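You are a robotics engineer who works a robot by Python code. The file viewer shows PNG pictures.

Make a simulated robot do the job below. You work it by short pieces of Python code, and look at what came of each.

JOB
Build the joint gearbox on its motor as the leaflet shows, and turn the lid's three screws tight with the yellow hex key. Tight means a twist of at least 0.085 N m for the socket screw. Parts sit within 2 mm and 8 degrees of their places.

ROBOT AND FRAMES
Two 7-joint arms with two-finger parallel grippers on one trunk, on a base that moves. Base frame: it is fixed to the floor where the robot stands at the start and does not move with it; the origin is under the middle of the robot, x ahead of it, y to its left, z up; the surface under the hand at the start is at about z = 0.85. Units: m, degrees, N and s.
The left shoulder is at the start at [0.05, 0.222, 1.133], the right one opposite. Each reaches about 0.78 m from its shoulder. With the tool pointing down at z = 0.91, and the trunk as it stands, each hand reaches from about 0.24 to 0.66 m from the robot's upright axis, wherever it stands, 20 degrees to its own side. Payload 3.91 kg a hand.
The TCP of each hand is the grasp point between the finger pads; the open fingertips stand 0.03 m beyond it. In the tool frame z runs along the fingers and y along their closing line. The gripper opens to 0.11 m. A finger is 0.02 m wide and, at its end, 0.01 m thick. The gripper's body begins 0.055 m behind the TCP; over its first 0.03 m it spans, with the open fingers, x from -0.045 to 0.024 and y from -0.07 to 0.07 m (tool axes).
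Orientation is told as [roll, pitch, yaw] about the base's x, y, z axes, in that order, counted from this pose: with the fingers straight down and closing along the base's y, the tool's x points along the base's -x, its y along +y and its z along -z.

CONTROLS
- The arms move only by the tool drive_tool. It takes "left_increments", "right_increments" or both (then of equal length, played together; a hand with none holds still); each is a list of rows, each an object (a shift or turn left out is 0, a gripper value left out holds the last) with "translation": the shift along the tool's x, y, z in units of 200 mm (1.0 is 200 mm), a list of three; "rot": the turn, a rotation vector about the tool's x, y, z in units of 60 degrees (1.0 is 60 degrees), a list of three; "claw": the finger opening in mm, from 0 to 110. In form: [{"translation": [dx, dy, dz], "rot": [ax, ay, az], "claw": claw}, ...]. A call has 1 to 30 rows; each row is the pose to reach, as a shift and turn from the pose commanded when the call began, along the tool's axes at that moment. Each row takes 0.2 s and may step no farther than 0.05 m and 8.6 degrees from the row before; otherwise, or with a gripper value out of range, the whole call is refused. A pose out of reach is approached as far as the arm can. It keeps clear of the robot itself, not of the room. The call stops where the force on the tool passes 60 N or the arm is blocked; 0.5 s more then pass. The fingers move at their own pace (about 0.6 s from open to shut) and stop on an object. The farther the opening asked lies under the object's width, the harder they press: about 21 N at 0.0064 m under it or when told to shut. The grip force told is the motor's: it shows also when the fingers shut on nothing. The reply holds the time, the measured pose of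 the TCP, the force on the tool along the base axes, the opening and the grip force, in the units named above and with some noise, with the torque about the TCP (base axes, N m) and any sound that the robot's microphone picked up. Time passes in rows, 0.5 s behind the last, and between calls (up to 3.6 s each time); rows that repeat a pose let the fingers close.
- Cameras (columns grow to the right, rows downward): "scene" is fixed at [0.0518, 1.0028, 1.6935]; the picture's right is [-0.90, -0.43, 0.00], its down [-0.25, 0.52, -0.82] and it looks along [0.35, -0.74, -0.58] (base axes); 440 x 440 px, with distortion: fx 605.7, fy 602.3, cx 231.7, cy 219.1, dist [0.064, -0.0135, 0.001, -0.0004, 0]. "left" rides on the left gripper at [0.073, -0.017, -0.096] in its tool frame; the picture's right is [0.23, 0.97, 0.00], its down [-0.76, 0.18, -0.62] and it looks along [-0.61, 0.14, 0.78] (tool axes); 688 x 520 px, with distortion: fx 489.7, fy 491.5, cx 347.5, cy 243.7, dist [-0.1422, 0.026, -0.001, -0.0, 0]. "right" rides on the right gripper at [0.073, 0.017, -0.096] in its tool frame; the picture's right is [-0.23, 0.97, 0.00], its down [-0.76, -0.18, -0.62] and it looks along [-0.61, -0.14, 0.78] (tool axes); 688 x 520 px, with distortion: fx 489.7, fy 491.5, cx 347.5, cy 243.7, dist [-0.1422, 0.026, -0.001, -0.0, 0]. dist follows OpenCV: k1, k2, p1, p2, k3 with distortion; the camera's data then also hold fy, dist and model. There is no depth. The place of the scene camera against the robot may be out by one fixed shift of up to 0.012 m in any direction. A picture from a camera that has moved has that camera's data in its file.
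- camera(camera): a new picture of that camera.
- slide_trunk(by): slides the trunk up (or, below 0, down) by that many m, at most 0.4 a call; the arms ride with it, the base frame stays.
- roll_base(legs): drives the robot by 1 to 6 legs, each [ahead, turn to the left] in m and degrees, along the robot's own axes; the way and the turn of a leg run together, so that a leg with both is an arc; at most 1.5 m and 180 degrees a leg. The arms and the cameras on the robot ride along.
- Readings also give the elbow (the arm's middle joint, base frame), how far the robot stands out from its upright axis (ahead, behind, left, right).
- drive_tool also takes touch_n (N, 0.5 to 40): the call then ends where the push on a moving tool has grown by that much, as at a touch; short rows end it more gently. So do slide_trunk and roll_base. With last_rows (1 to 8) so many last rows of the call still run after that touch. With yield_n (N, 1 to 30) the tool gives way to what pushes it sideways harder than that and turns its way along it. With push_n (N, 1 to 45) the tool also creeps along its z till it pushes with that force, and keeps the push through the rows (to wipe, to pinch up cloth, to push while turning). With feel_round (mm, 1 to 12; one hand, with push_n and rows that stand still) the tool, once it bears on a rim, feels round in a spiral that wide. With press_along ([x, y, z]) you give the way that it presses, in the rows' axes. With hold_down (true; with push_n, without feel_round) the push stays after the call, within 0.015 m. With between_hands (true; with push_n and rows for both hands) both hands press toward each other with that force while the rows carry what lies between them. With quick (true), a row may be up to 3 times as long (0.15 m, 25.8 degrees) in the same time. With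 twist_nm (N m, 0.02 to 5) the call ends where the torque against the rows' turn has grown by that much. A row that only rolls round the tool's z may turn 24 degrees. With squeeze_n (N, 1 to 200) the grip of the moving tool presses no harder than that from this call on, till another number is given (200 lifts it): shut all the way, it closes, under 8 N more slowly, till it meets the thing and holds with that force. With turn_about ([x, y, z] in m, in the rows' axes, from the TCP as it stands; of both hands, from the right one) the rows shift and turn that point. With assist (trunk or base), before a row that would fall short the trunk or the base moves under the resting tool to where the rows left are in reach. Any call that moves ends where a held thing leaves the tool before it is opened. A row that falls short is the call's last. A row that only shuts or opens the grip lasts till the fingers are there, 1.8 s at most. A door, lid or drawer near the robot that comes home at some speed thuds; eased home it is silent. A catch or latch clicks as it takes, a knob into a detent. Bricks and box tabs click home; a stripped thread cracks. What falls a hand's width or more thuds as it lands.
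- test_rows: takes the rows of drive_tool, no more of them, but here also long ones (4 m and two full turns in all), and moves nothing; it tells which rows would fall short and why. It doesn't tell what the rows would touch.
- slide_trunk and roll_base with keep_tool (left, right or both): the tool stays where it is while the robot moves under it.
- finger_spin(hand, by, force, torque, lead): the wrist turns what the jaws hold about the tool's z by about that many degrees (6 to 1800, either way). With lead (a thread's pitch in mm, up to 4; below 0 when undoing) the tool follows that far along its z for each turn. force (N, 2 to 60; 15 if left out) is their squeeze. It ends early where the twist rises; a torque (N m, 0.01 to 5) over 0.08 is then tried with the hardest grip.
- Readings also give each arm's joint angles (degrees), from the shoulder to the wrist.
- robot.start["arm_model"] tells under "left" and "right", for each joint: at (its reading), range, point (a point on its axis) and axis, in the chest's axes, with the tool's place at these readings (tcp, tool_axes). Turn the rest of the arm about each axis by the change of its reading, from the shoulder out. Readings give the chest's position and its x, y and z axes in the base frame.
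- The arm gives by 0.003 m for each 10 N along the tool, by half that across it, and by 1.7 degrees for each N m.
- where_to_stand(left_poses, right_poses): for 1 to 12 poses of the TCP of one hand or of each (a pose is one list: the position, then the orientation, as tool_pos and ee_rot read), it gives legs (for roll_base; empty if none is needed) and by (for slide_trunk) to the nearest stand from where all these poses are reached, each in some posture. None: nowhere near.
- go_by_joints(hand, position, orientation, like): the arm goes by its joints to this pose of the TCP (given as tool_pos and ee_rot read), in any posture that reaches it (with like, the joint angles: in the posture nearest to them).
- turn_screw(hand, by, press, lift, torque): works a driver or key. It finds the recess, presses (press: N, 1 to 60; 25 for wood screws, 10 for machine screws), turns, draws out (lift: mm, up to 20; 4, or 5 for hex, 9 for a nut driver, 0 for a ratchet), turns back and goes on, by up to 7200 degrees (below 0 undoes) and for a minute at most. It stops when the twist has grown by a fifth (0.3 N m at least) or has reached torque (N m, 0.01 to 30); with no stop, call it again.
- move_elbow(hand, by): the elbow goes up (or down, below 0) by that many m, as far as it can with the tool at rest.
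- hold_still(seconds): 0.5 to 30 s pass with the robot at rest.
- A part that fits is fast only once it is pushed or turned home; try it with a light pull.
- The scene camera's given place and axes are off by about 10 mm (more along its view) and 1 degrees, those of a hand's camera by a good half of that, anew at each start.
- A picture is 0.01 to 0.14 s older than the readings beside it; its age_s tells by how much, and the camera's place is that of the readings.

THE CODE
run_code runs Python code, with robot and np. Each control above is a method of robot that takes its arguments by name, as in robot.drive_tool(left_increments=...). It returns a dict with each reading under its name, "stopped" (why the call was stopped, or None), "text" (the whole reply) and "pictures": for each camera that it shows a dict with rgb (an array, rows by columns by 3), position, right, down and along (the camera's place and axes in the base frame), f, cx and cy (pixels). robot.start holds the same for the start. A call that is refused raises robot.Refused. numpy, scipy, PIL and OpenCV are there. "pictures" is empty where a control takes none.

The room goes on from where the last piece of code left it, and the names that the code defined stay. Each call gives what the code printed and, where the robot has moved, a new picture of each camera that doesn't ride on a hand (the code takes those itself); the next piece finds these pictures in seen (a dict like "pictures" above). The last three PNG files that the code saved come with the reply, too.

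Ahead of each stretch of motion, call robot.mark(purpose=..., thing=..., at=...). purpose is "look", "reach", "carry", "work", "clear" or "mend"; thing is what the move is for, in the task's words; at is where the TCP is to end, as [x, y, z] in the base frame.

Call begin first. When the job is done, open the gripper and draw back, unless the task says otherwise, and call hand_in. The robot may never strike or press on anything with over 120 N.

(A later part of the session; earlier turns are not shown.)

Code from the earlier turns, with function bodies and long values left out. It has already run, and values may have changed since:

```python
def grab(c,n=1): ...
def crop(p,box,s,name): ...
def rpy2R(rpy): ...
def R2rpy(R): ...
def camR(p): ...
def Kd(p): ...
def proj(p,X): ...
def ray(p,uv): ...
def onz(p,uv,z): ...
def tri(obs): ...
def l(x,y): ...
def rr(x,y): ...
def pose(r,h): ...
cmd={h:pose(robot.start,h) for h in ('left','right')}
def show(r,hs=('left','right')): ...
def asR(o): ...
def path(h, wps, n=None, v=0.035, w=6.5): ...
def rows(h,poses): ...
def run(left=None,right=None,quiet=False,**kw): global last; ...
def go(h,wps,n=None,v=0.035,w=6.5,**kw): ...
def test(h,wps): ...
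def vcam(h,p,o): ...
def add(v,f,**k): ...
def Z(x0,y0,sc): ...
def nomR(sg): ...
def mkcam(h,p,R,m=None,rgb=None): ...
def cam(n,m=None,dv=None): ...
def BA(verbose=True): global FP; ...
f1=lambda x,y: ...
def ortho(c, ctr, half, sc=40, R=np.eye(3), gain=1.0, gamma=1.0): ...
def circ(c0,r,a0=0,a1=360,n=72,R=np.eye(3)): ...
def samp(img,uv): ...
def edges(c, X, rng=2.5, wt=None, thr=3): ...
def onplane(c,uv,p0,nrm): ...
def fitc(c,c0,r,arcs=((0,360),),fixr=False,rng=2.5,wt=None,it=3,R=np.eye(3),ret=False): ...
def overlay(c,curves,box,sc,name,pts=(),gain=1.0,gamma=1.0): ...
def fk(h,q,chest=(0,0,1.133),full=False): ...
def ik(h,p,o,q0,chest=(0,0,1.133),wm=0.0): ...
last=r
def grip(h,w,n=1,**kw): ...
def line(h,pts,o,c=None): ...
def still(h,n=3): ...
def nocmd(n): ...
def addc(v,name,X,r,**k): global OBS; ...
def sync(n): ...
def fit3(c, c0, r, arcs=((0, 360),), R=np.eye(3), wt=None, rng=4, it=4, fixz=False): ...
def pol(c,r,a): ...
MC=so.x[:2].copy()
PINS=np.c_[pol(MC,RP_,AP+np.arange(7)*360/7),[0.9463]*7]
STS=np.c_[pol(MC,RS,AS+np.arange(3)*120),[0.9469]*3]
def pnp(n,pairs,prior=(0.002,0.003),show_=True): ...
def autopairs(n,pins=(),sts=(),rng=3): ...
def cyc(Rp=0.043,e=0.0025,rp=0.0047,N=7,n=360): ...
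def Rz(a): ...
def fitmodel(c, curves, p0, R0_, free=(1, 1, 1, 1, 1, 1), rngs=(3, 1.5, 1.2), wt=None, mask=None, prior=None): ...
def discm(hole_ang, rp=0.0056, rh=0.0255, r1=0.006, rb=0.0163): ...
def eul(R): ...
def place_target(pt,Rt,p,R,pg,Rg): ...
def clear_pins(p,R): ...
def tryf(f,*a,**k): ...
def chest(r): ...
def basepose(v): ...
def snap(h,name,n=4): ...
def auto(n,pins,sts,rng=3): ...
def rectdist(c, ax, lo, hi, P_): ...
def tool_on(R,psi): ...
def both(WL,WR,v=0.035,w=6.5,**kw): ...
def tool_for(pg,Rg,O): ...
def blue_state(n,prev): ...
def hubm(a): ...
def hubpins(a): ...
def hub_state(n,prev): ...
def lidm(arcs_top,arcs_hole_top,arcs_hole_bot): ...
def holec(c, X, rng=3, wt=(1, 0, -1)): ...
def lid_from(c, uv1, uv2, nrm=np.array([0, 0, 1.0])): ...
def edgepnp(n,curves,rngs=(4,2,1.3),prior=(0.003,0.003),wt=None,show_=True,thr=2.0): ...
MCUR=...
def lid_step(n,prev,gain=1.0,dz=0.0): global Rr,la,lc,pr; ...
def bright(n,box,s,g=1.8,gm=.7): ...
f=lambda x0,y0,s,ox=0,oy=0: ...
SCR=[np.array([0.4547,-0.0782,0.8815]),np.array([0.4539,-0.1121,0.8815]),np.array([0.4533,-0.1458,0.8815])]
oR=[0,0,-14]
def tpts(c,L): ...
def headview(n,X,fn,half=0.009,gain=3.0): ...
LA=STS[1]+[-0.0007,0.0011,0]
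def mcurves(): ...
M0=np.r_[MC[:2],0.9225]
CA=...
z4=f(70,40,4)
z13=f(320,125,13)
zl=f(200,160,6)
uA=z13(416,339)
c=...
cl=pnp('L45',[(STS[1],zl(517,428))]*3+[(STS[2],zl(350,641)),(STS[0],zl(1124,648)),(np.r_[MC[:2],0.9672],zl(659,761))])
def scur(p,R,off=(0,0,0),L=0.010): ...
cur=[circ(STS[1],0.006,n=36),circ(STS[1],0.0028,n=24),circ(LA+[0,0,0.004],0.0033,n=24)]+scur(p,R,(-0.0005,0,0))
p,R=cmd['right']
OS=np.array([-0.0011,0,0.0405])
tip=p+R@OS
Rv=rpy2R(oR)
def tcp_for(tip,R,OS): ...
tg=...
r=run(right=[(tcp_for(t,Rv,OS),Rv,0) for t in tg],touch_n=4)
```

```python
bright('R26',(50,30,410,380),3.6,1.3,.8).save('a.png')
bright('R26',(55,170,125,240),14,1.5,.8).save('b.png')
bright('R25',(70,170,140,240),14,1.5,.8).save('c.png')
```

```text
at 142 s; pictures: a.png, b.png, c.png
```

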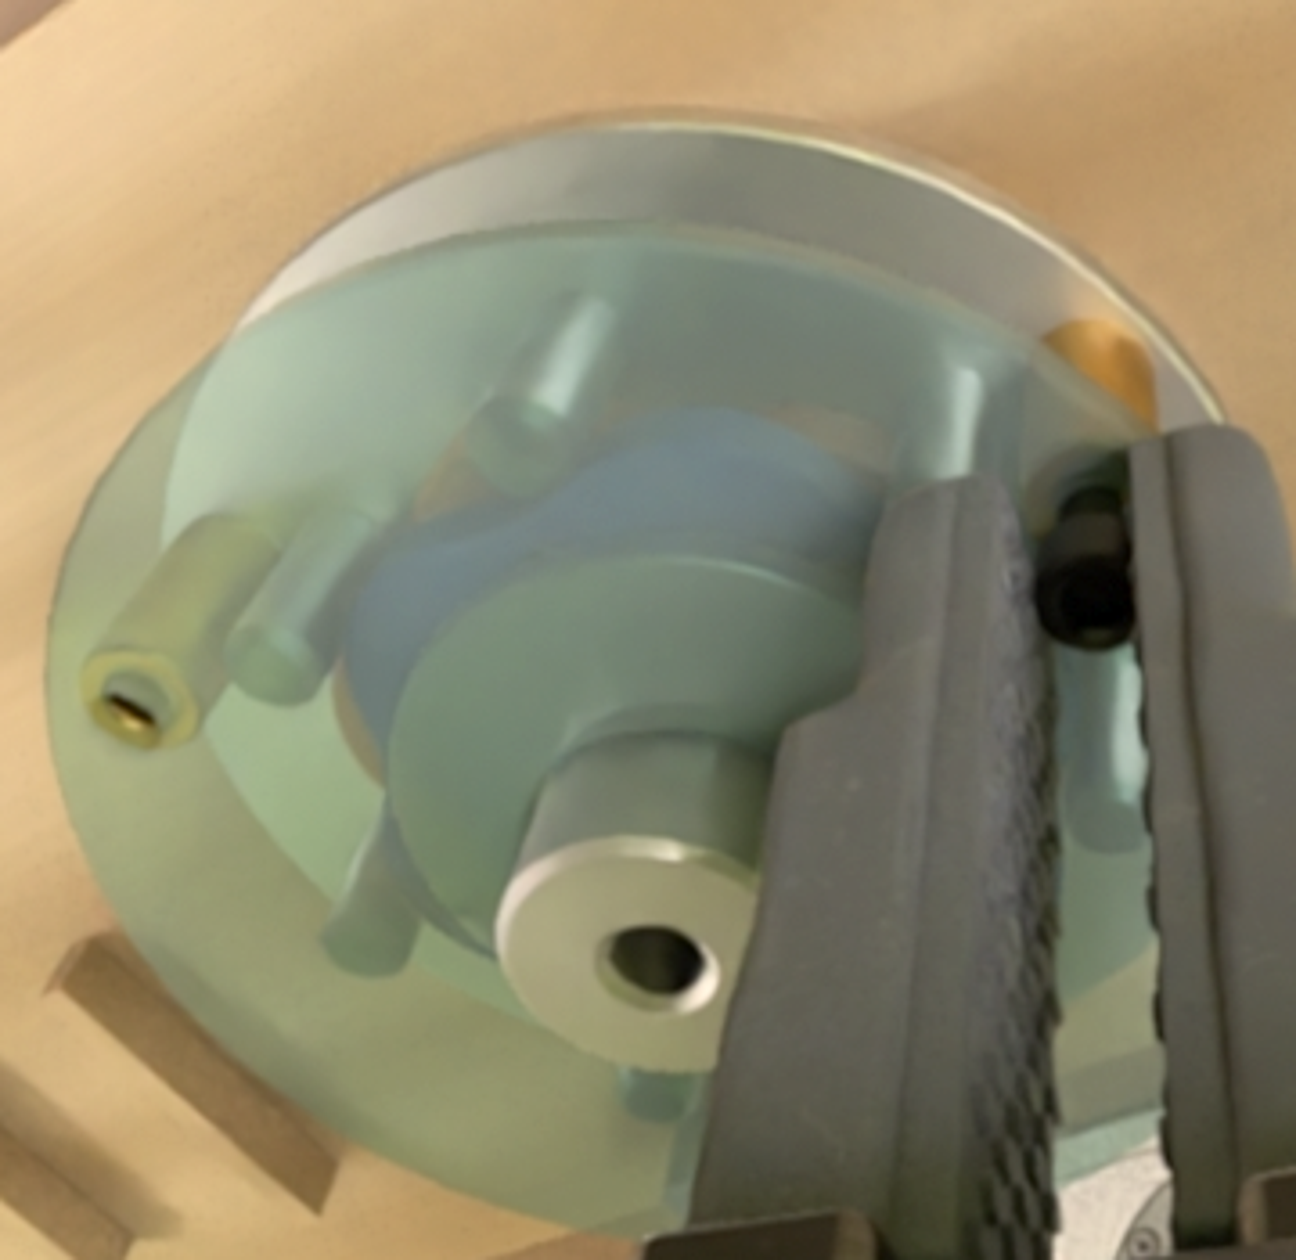

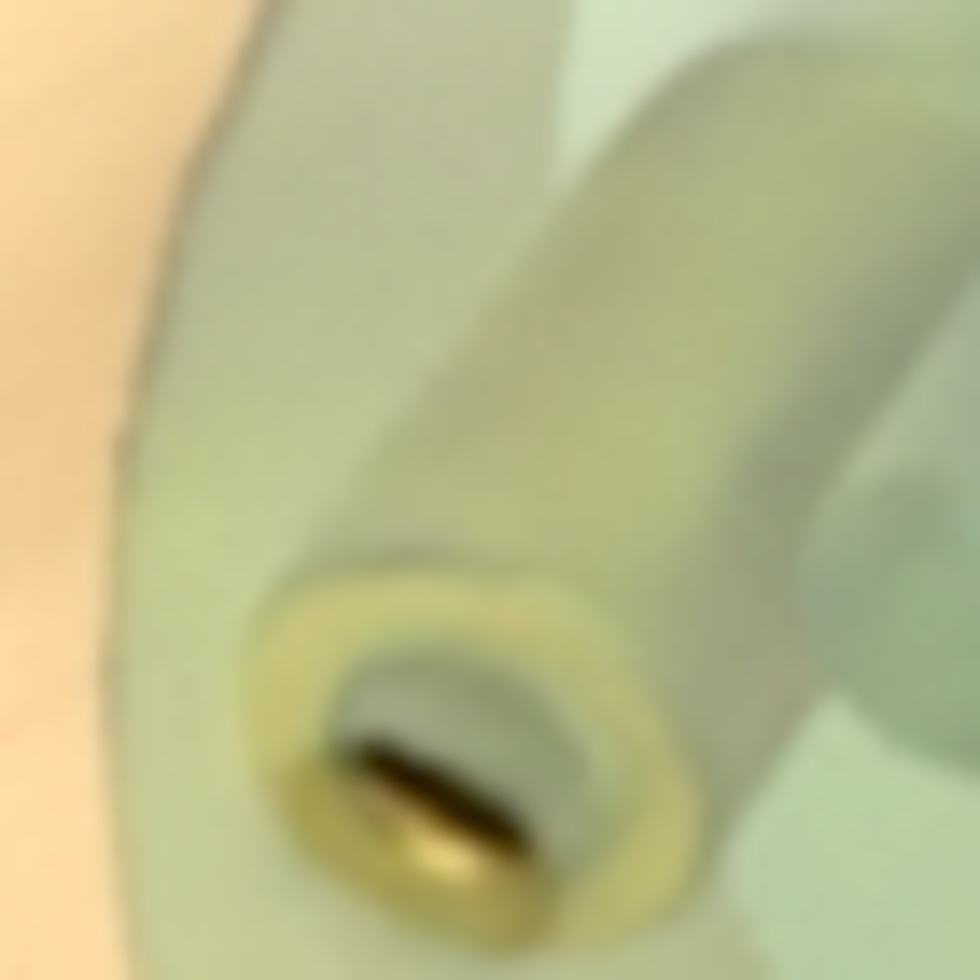

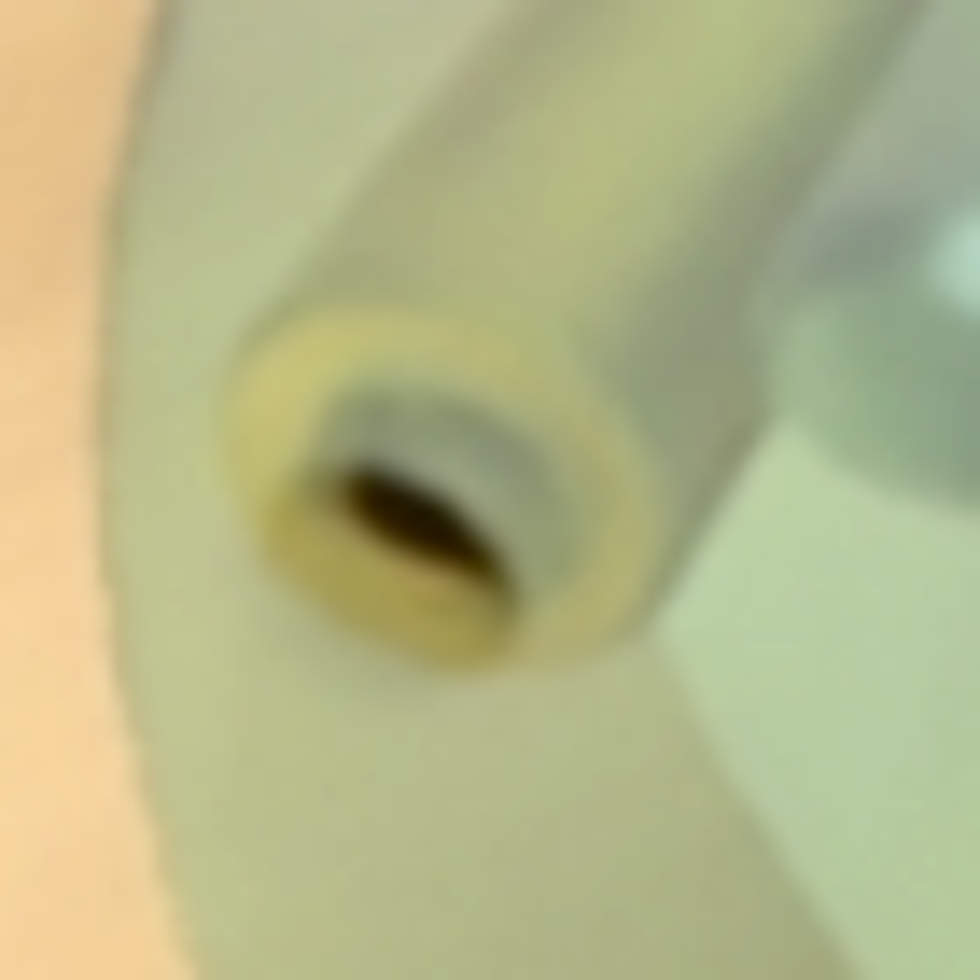

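```python
robot.mark(purpose='work',thing='first socket screw',at=list(cmd['right'][0]-[0,0,0.002]))
def twist(h,angs,**kw):
    global last
    r=robot.drive_tool(**{h+'_increments':[{'rot':[0,0,a/60.]} for a in angs]},**kw); last=r; cmd[h]=pose(r,h); show(r,[h]); print(r['text'].split('\n')[-3:]); return r
angs=[0,0,8,24,46,68,90,112,134,156,174,180]
try:
    r=twist('right',angs,push_n=5,turn_about=[-0.0007,0,0.03])
except robot.Refused as e: print('refused',e)
print(last['text'])
snap('right','R27'); snap('left','L47')
bright('R27',(0,0,688,420),2,1.3,.8).save('a.png')
bright('L47',(255,205,315,275),15,1.5,.8).save('b.png')
bright('R27',(300,125,400,225),10,2,.8).save('c.png')
```

```text
t 144.4 stopped: None
  right [0.5053, 0.161, 0.9884] [-0.3, -0.7, 166.0] F [-0.5, 1.4, 4.3] T [0.07, 0.01, -0.02] w 0.0087 g 21.1 q [104.2, -19.1, -104.3, 54.9, -67.2, 82.6, 84.7]
['stands out: [0.522, 0.293, 0.555, 0.293]', 'chest position: [0.0774, -0.0, 1.1431]', 'chest axes: [[1.0, 0.0014, 0.0004], [-0.0014, 1.0, -0.0001], [-0.0004, 0.0001, 1.0]]']
time_s: 144.4
left_tool_pos: [0.5233, 0.3074, 0.9945]
left_ee_rot: [5.0, -34.8, -98.7]
left_force: [0.3, 0.6, 0.0]
left_torque: [-0.02, 0.01, 0.01]
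left_width: 0.0995
left_grasp_force: 0.0
left_joint angles: [71.7, 68.8, -65.0, 90.4, 116.3, -85.4, -76.5]
left_elbow: [0.2487, 0.4925, 1.1131]
right_tool_pos: [0.5053, 0.161, 0.9884]
right_ee_rot: [-0.3, -0.7, 166.0]
right_force: [-0.5, 1.4, 4.3]
right_torque: [0.07, 0.01, -0.02]
right_width: 0.0087
right_grasp_force: 21.1
right_joint angles: [104.2, -19.1, -104.3, 54.9, -67.2, 82.6, 84.7]
right_elbow: [0.3969, -0.1064, 1.2049]
right joints allow a turn about the tool's z of: [90.0, -260.0]
trunk travel left (down, up): [-0.386, 0.096]
robot x, y, heading: [0.0786, 0.0012, 0.1]
stands out: [0.522, 0.293, 0.555, 0.293]
chest position: [0.0774, -0.0, 1.1431]
chest axes: [[1.0, 0.0014, 0.0004], [-0.0014, 1.0, -0.0001], [-0.0004, 0.0001, 1.0]]
R27 pose [0.5056 0.1612 0.9877] [ -0.27  -0.71 166.11] minus cmd [ 0.3  0.2 -0.7] chest z 1.1436
L47 pose [0.5241 0.3069 0.9937] [  5.02 -34.77 -98.75] minus cmd [-0.9 -0.1 -0.3] chest z 1.1436
at 144 s; pictures: scene, a.png, b.png, c.png
```

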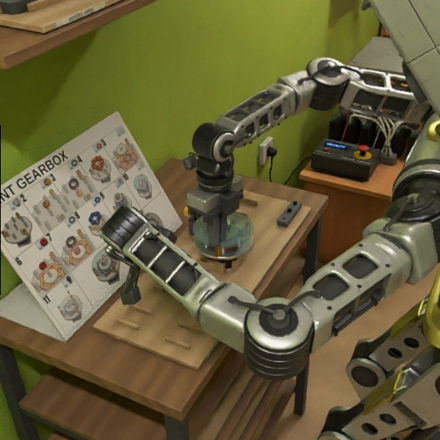

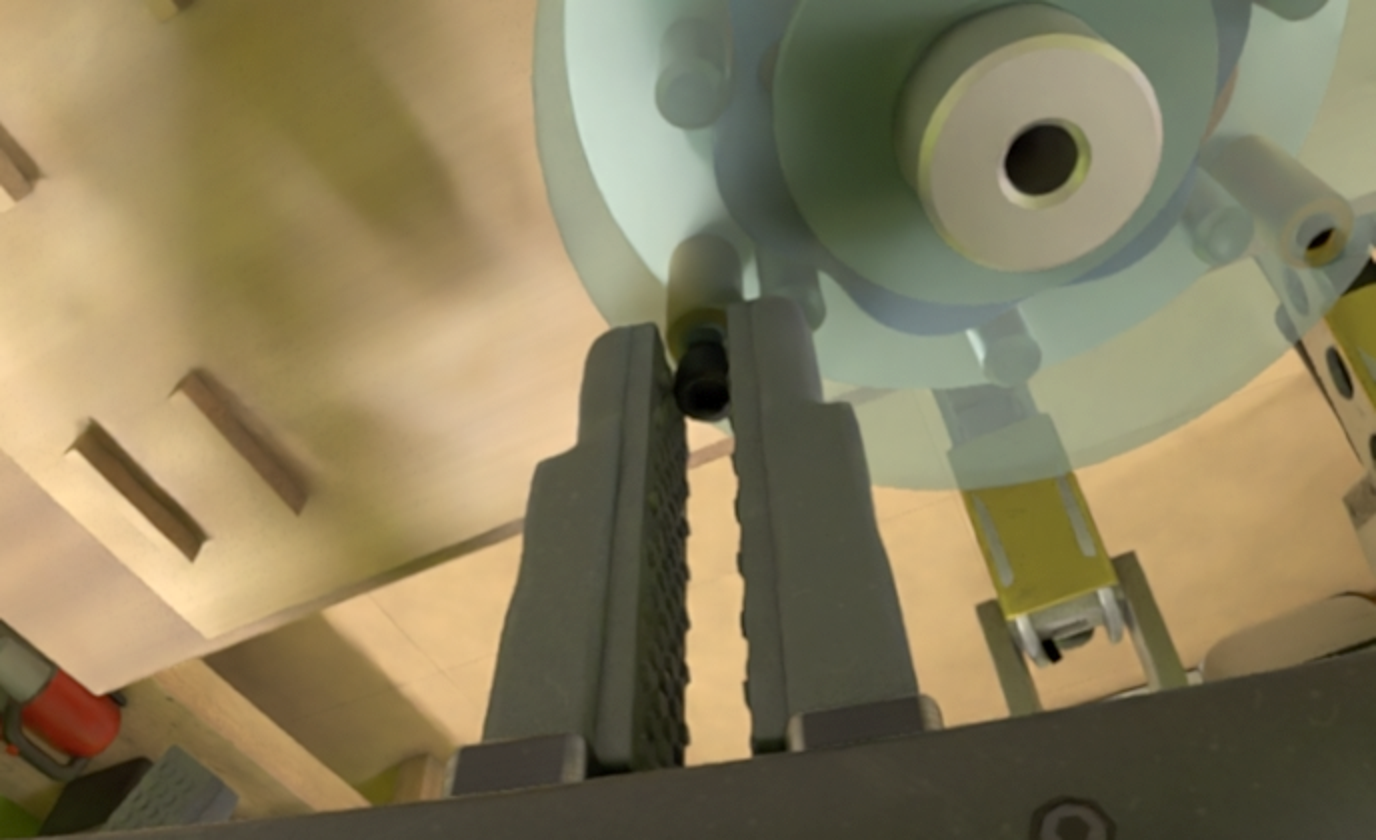

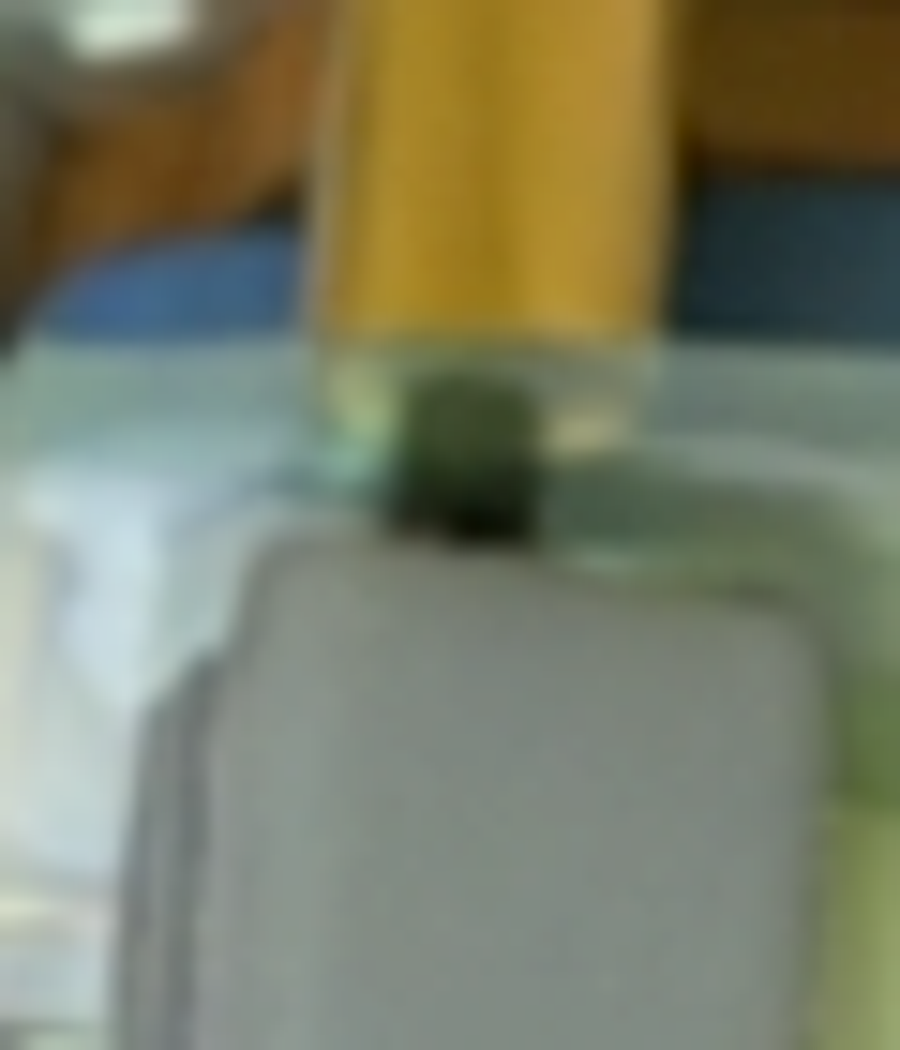

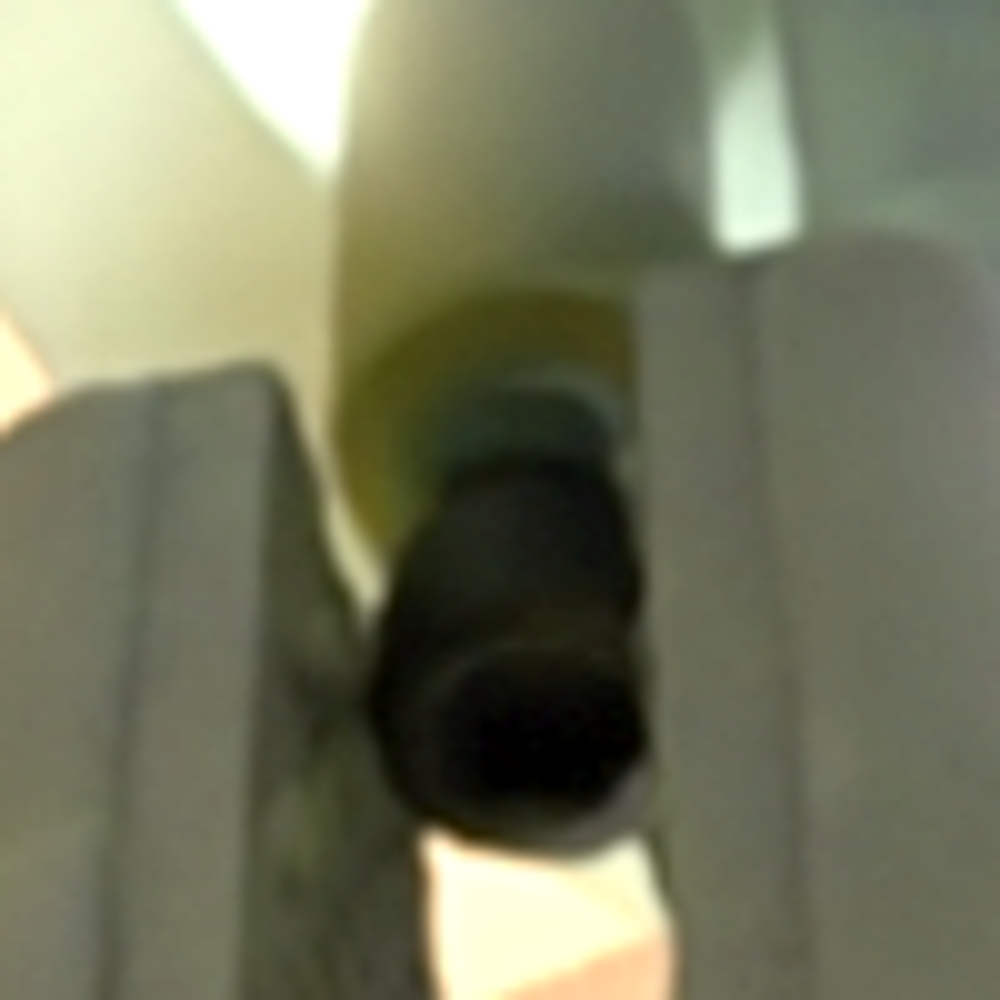

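```python
p0,R0_=cmd['right']
r=run(right=[(p0+[0,0,0.0015],R0_,0)]+[(p0+[0,0,0.0028],R0_,0)]*3)
print(r.get('right_mean force'),r['right_force'])
snap('left','L48')
bright('L48',(255,205,315,275),15,1.5,.8).save('b.png')
```

```text
t 145.3 stopped: None
  right [0.5052, 0.161, 0.9885] [-0.2, -0.6, 165.6] F [-0.3, 2.4, -1.2] T [0.13, 0.02, 0.0] w 0.0087 g 21.2 q [104.4, -19.0, -104.4, 55.2, -67.2, 82.5, 85.3]
[-0.66, 3.02, -0.06] [-0.3, 2.4, -1.2]
L48 pose [0.5243 0.307  0.9937] [  5.01 -34.77 -98.75] minus cmd [-0.7 -0.  -0.3] chest z 1.1436
at 145 s; pictures: scene, b.png
```

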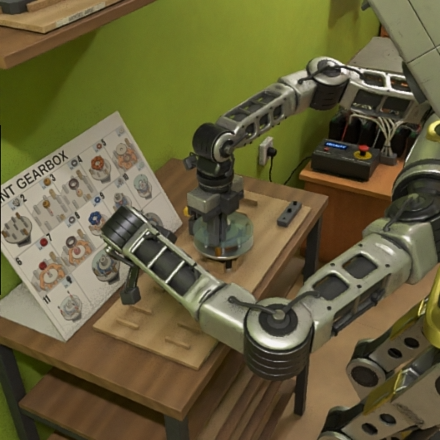

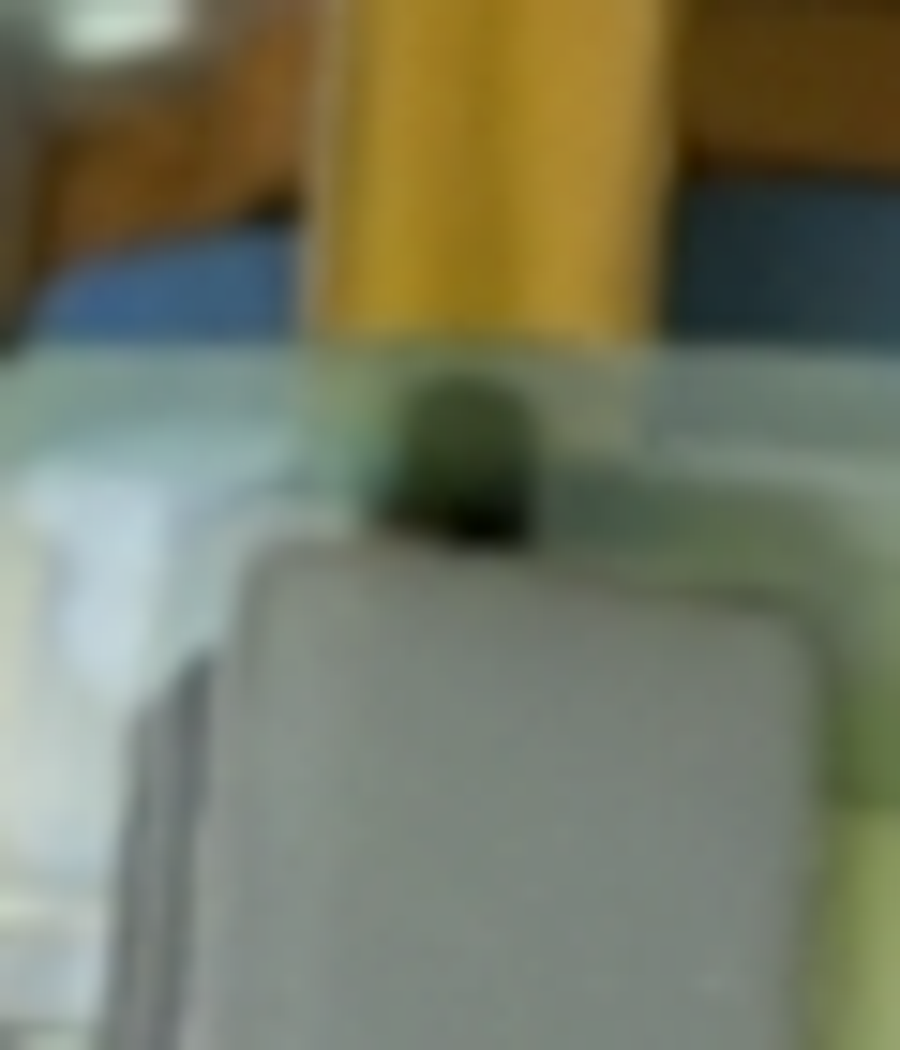

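```python
p0,R0_=cmd['right']
r=run(right=[(p0+[0,0.0005,0.002],R0_,0)]*3)
print(r.get('right_mean force'),r['right_force'])
snap('left','L49')
bright('L49',(255,205,315,275),15,1.5,.8).save('b.png')
```

```text
t 146.0 stopped: None
  right [0.5053, 0.1605, 0.9889] [-0.1, -0.6, 165.6] F [-1.9, 1.1, -5.0] T [0.09, 0.06, 0.02] w 0.0087 g 20.8 q [104.4, -19.0, -104.4, 55.2, -67.1, 82.7, 85.3]
[-1.1, 1.85, -4.21] [-1.9, 1.1, -5.0]
L49 pose [0.5244 0.307  0.9936] [  5.01 -34.77 -98.75] minus cmd [-0.6  0.  -0.4] chest z 1.1435
at 146 s; pictures: scene, b.png
```

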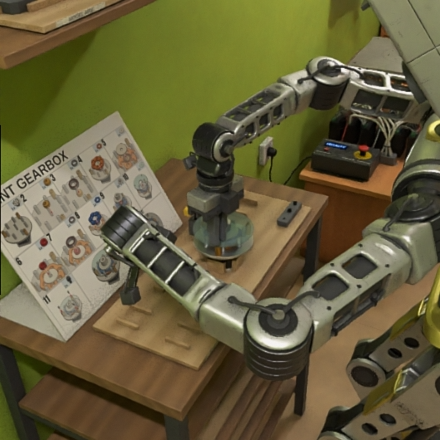

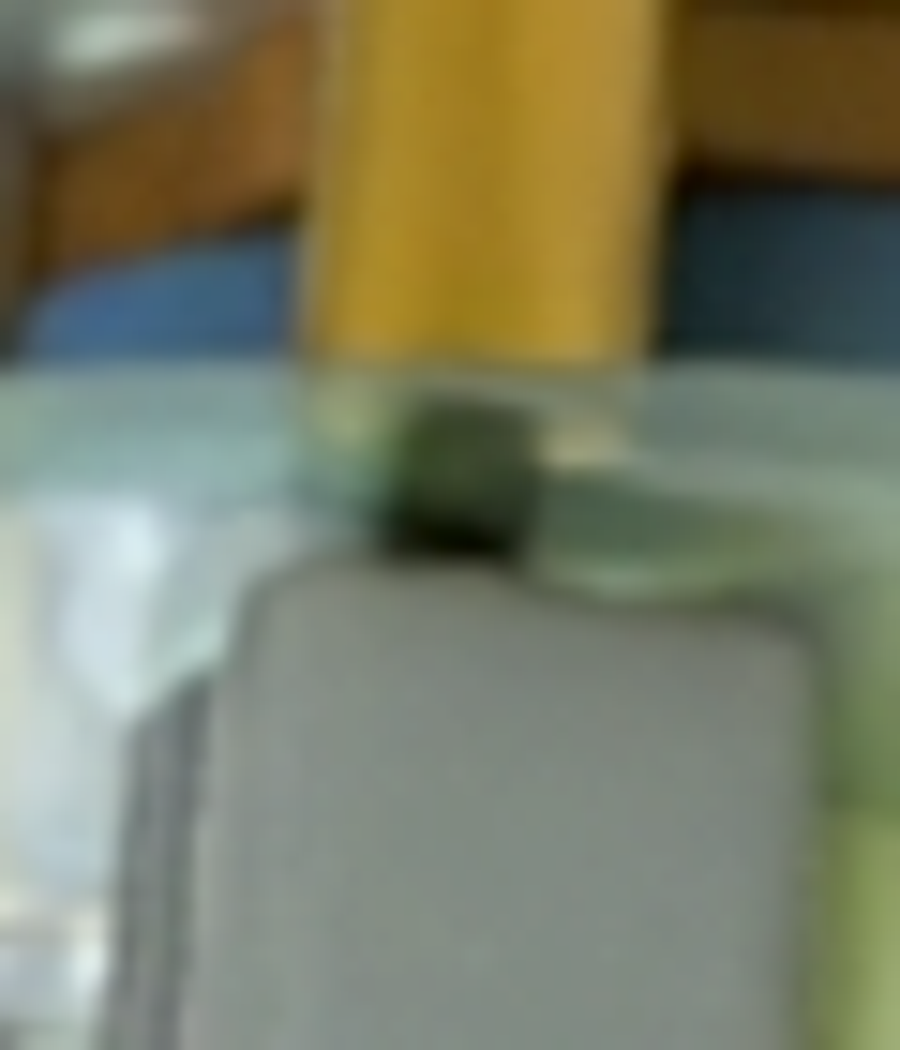

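```python
p0,R0_=cmd['right']; p1=p0-[0,0,0.0025]
robot.mark(purpose='clear',thing='first socket screw',at=list(p1+[0,0,0.02]))
r=run(right=[(p1,R0_,0),(p1,R0_,20),(p1,R0_,22)])
SCR=[s+np.array([-0.0005,-0.0004,0]) for s in SCR]
o2=[0,0,-104]
robot.mark(purpose='reach',thing='second socket screw',at=list(SCR[1]+[0,0,0.025]))
W=[(p1+[0,0,0.02],[0,0,170],24),([0.495,0.11,1.022],[0,0,186],24),([0.462,-0.06,1.0],[0,0,232],24),(SCR[1]+[0,0,0.062],[0,0,254],24),(SCR[1]+[0,0,0.040],o2,22)]
pp=path('right',W,w=7.5); print(len(pp))
r=robot.test_rows(right_increments=rows('right',pp)); print(r['text'])
if 'every row' in r['text']:
    r=run(right=pp)
    snap('right','R28')
    c=cam('R28'); p,R=c['tool']; X=p+R[:,2]*(0.8815-p[2])/R[2,2]; print(X)
    I=headview('R28',SCR[1],'a.png')
    bright('R28',(0,0,688,420),2,1.3,.8).save('b.png')
    snap('left','L50'); bright('L50',(200,160,420,330),6,1.3,.8).save('c.png')
```

```text
t 146.9 stopped: None
  right [0.5057, 0.159, 0.986] [-0.1, -0.6, 165.5] F [-0.3, 0.2, -0.2] T [0.01, -0.01, 0.02] w 0.0202 g 0.0 q [104.2, -19.0, -104.5, 54.9, -67.2, 82.6, 85.1]
16
every row is in reach
t 150.7 stopped: None
  right [0.4502, -0.1143, 0.9206] [0.1, -0.1, -104.4] F [0.0, -0.2, 0.5] T [-0.01, 0.02, 0.04] w 0.0226 g 0.0 q [99.1, 36.8, -107.2, 116.5, -88.6, 76.4, 2.9]
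R28 pose [ 0.4509 -0.1143  0.9213] [   0.08   -0.09 -104.38] minus cmd [-2.5 -1.8 -0.2] chest z 1.1446
[ 0.4509 -0.1144  0.8815]
L50 pose [0.5243 0.3068 0.9939] [  5.03 -34.74 -98.77] minus cmd [-0.7 -0.2 -0.1] chest z 1.1446
at 151 s; pictures: scene, a.png, b.png, c.png
```

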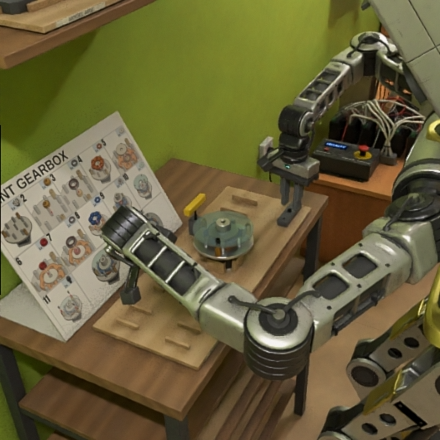

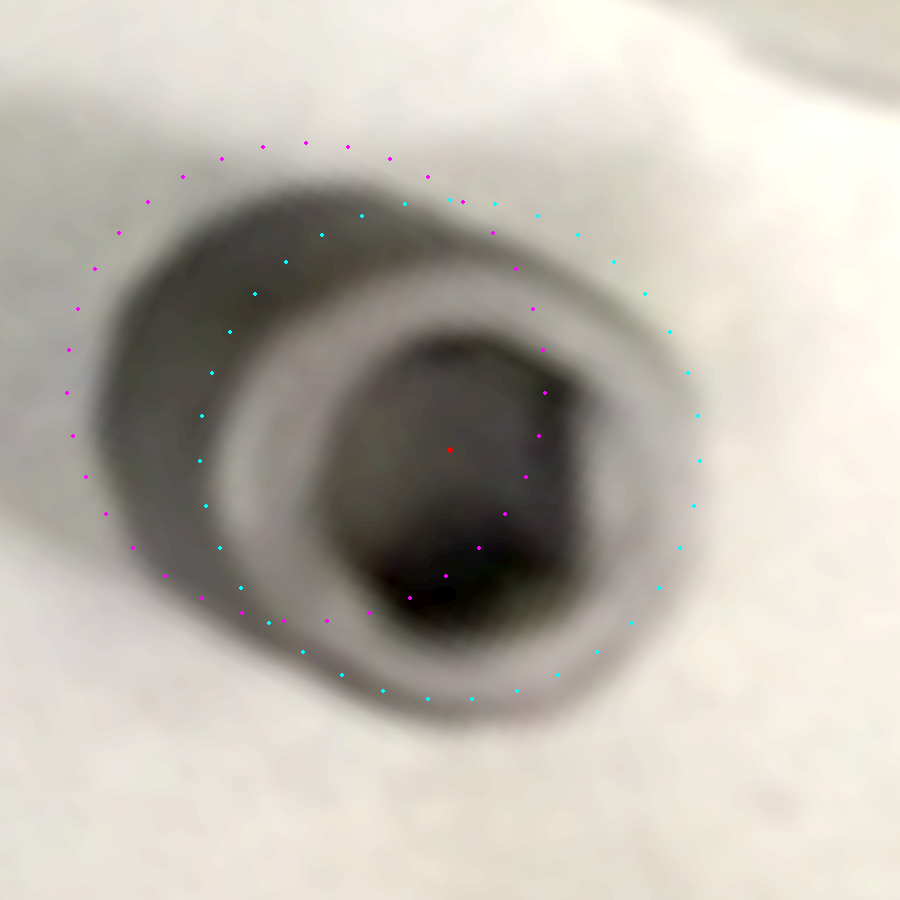

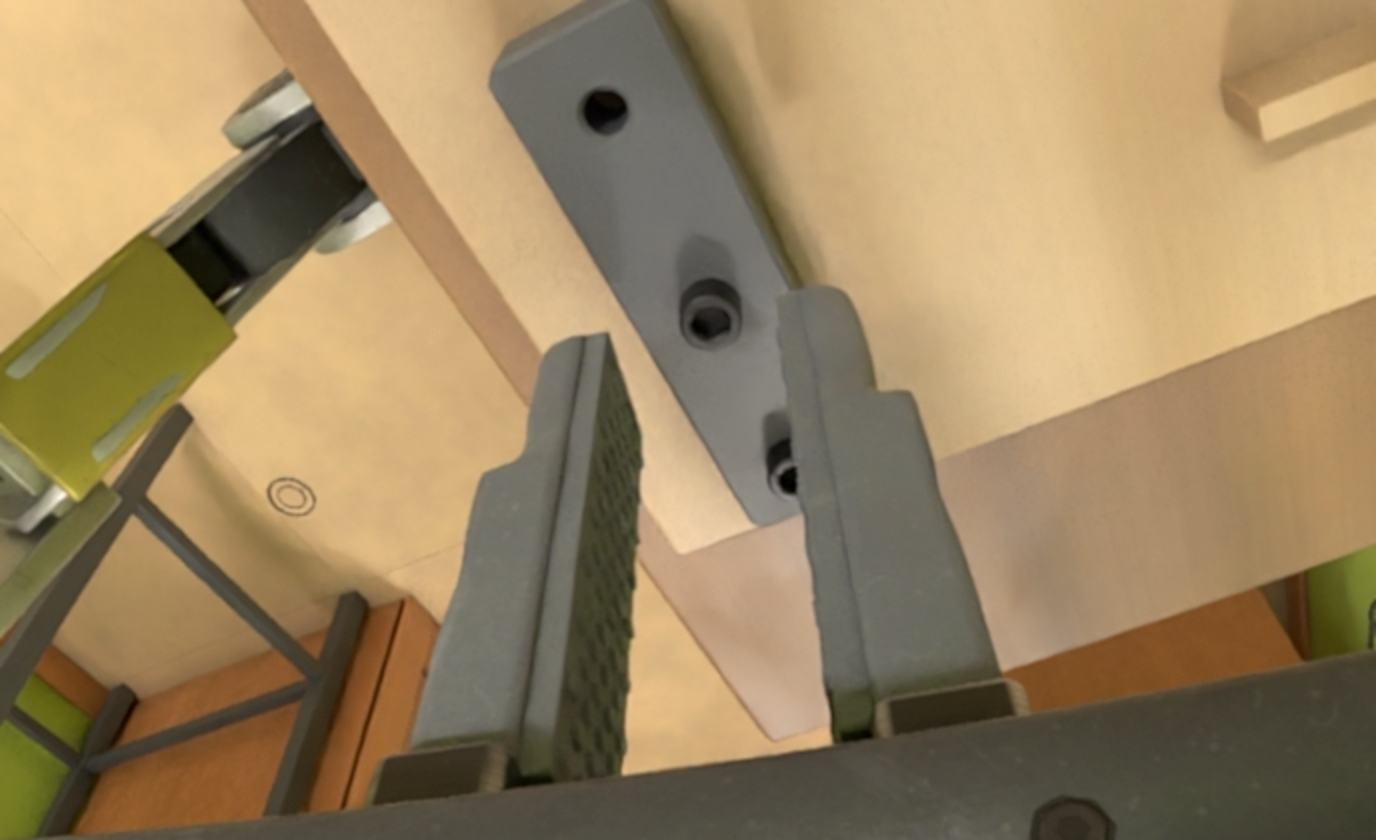

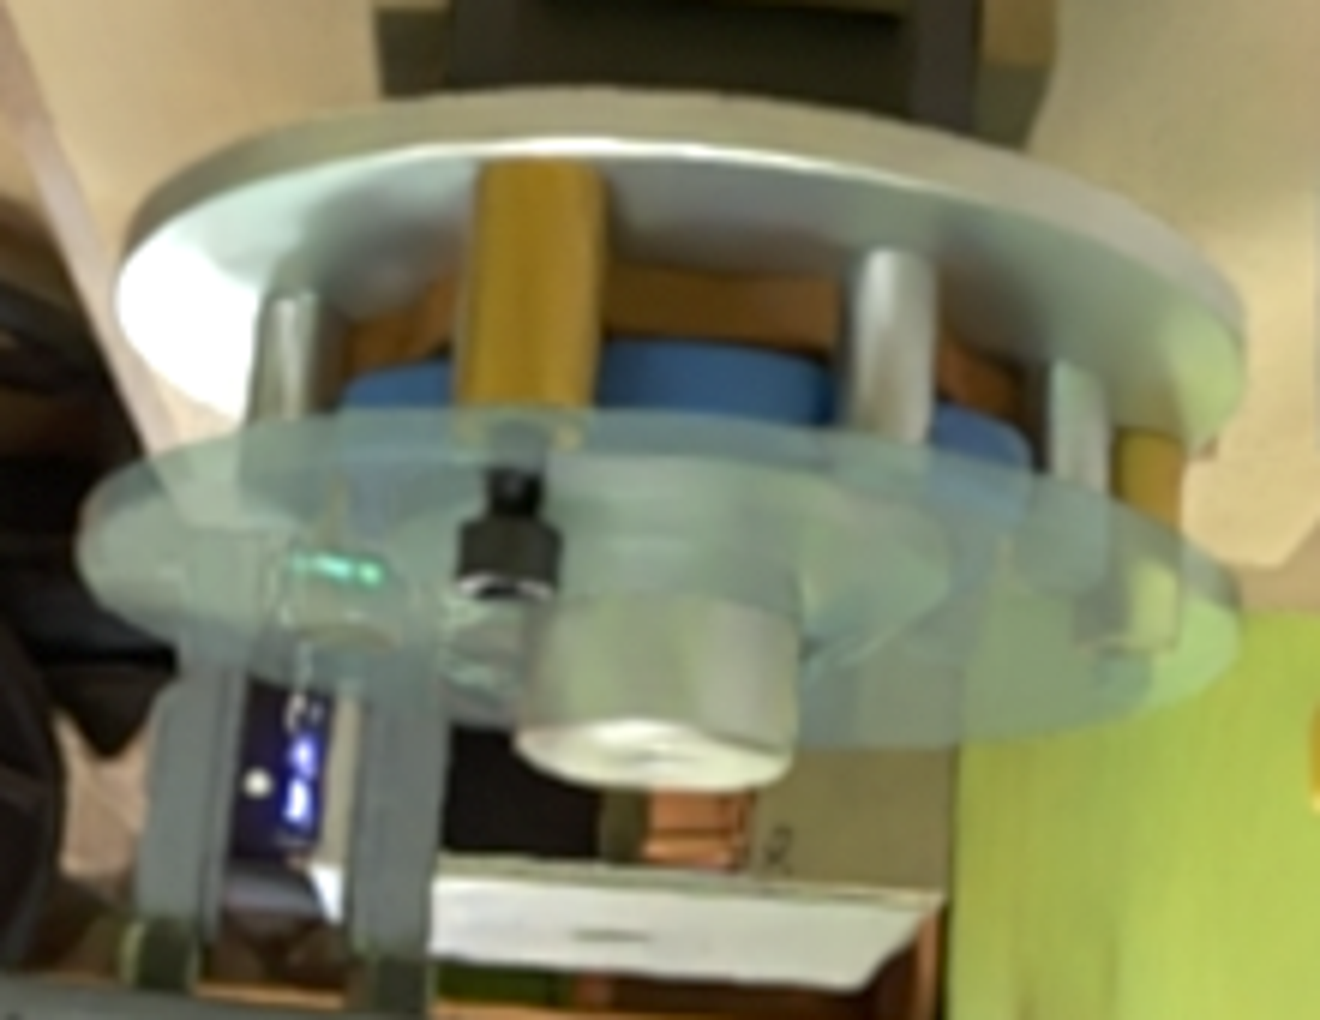

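```python
sync('R28')
S2=SCR[1]+[-0.00076,-0.00024,0]
r=go('right',[(np.r_[S2[:2]+[0.0002,0.0002],0.912],o2,18),(np.r_[S2[:2]+[0.0002,0.0002],0.9064],o2,16)],n=4)
snap('right','R29')
c=cam('R29'); p,R=c['tool']; X=p+R[:,2]*(0.8815-p[2])/R[2,2]
I=headview('R29',X,'a.png'); print(X)
```

```text
sync [-2.5118 -1.7793 -0.2051] [ 0.4509 -0.1143  0.9213] [   0.0752   -0.0911 -104.3788]
t 152.1 stopped: None
  right [0.4535, -0.114, 0.9062] [0.1, -0.1, -103.9] F [-0.6, 0.8, 2.1] T [0.04, 0.03, 0.0] w 0.0157 g 0.0 q [97.3, 36.2, -108.1, 115.6, -90.7, 75.0, 2.6]
R29 pose [ 0.4533 -0.1131  0.9061] [   0.11   -0.02 -103.88] minus cmd [ 0.4 -0.5 -0.3] chest z 1.1446
[ 0.4533 -0.1131  0.8815]
at 152 s; pictures: scene, a.png
```

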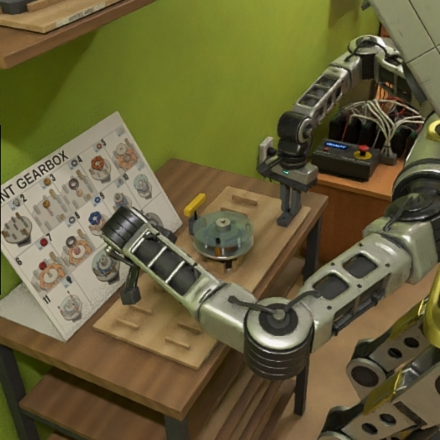

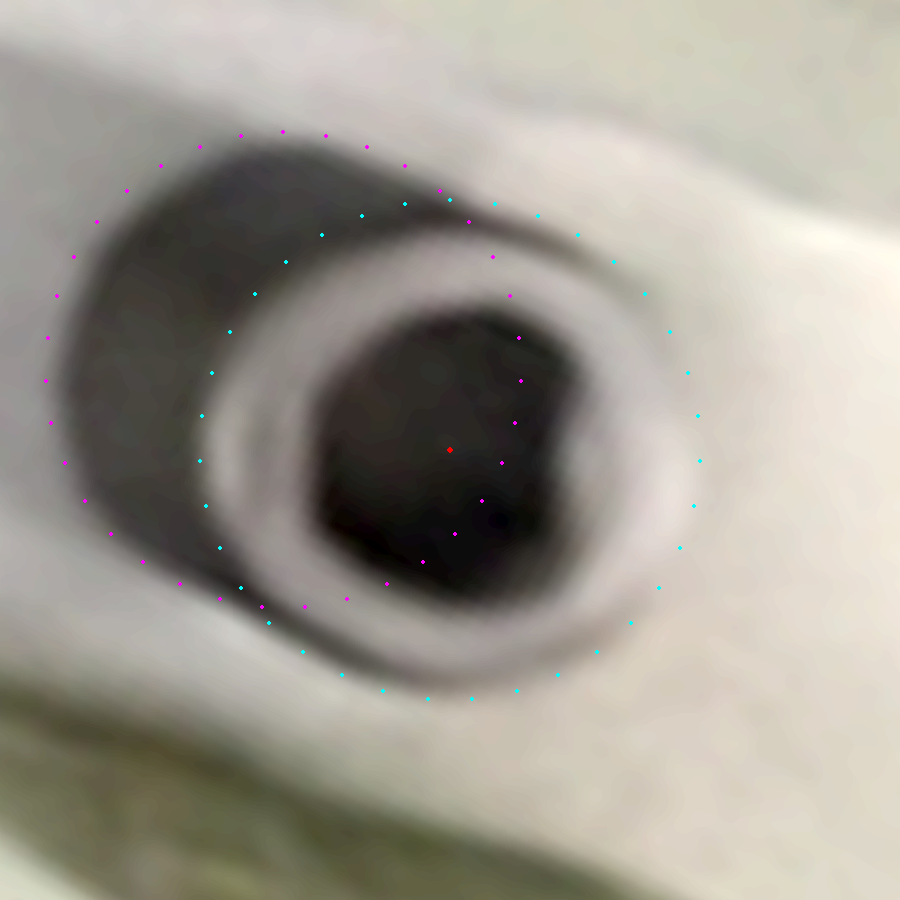

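```python
p0,R0_=cmd['right']; p0=p0+[0,0,0.0005]
r=run(right=[(p0,R0_,0)]*2)
robot.mark(purpose='carry',thing='second socket screw',at=list(STS[2]+[0,0,0.041]))
LB=STS[2]+[0,0.0004,0]
W=[(np.r_[p0[:2],0.945],[0,0,-100],0),([0.460,-0.06,1.005],[0,0,-66],0),([0.476,0.04,1.022],[0,0,-26],0),(np.r_[LB[:2],1.012],oR,0),(np.r_[LB[:2],0.999],oR,0)]
r0=run(right=[(p0+[0,0,0.003],R0_,0),(p0+[0,0,0.011],R0_,0),(p0+[0,0,0.022],R0_,0)],quiet=True) if False else None
save=cmd['right']; cmd['right']=(p0+np.array([0,0,0.016]),R0_)
pp=path('right',W,w=7.5); cmd['right']=save
pp=[(p0+[0,0,0.003],R0_,0),(p0+[0,0,0.010],R0_,0)]+pp
print(len(pp)); print(np.array([np.r_[a[0],R2rpy(a[1])[2]] for a in pp]).round(4))
print(last['right_width'],last['right_grasp_force'])
if 0.007<last['right_width']<0.0105:
    r=run(right=pp)
    snap('right','R30'); snap('left','L51')
    bright('R30',(0,0,688,420),2,1.3,.8).save('a.png')
    bright('L51',(200,160,420,330),6,1.3,.8).save('b.png')
    bright('R30',(320,125,390,220),13,2,.8).save('c.png')
```

```text
t 152.9 stopped: None
  right [0.4534, -0.1141, 0.9063] [0.1, -0.1, -103.9] F [1.0, -0.1, 0.2] T [0.03, -0.01, -0.03] w 0.0088 g 21.6 q [97.3, 36.2, -108.1, 115.6, -90.7, 75.0, 2.6]
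18
[[   0.4528   -0.1125    0.9099 -104.    ]
 [   0.4528   -0.1125    0.9169 -104.    ]
 [   0.4528   -0.1125    0.9288 -103.0591]
 [   0.4528   -0.1125    0.9445 -100.1513]
 [   0.4531   -0.1102    0.9599  -94.8618]
 [   0.4543   -0.1015    0.9764  -87.7142]
 [   0.4561   -0.0884    0.9894  -80.2407]
 [   0.4581   -0.0733    0.9991  -72.694 ]
 [   0.4602   -0.0586    1.0055  -65.2814]
 [   0.4626   -0.0429    1.0104  -57.975 ]
 [   0.4655   -0.0249    1.0146  -50.6686]
 [   0.4687   -0.0055    1.0181  -43.3623]
 [   0.4719    0.0142    1.0206  -36.0559]
 [   0.4749    0.0332    1.0219  -28.7496]
 [   0.478     0.0533    1.0206  -20.4305]
 [   0.4801    0.0673    1.0147  -14.4893]
 [   0.4803    0.0684    1.0054  -14.    ]
 [   0.4803    0.0684    0.999   -14.    ]]
0.0088 21.6
t 157.0 stopped: None
  right [0.4791, 0.0698, 0.9986] [0.0, -0.2, -13.8] F [0.7, 0.3, 0.6] T [0.03, 0.04, -0.03] w 0.0088 g 21.1 q [100.8, 2.2, -94.0, 85.2, -79.1, 87.5, -83.8]
R30 pose [0.4798 0.0698 0.9988] [ -0.03  -0.19 -13.74] minus cmd [-0.5  1.4 -0.2] chest z 1.1434
L51 pose [0.5243 0.3068 0.9941] [  5.03 -34.73 -98.75] minus cmd [-0.7 -0.2  0.1] chest z 1.1434
at 157 s; pictures: scene, a.png, b.png, c.png
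```

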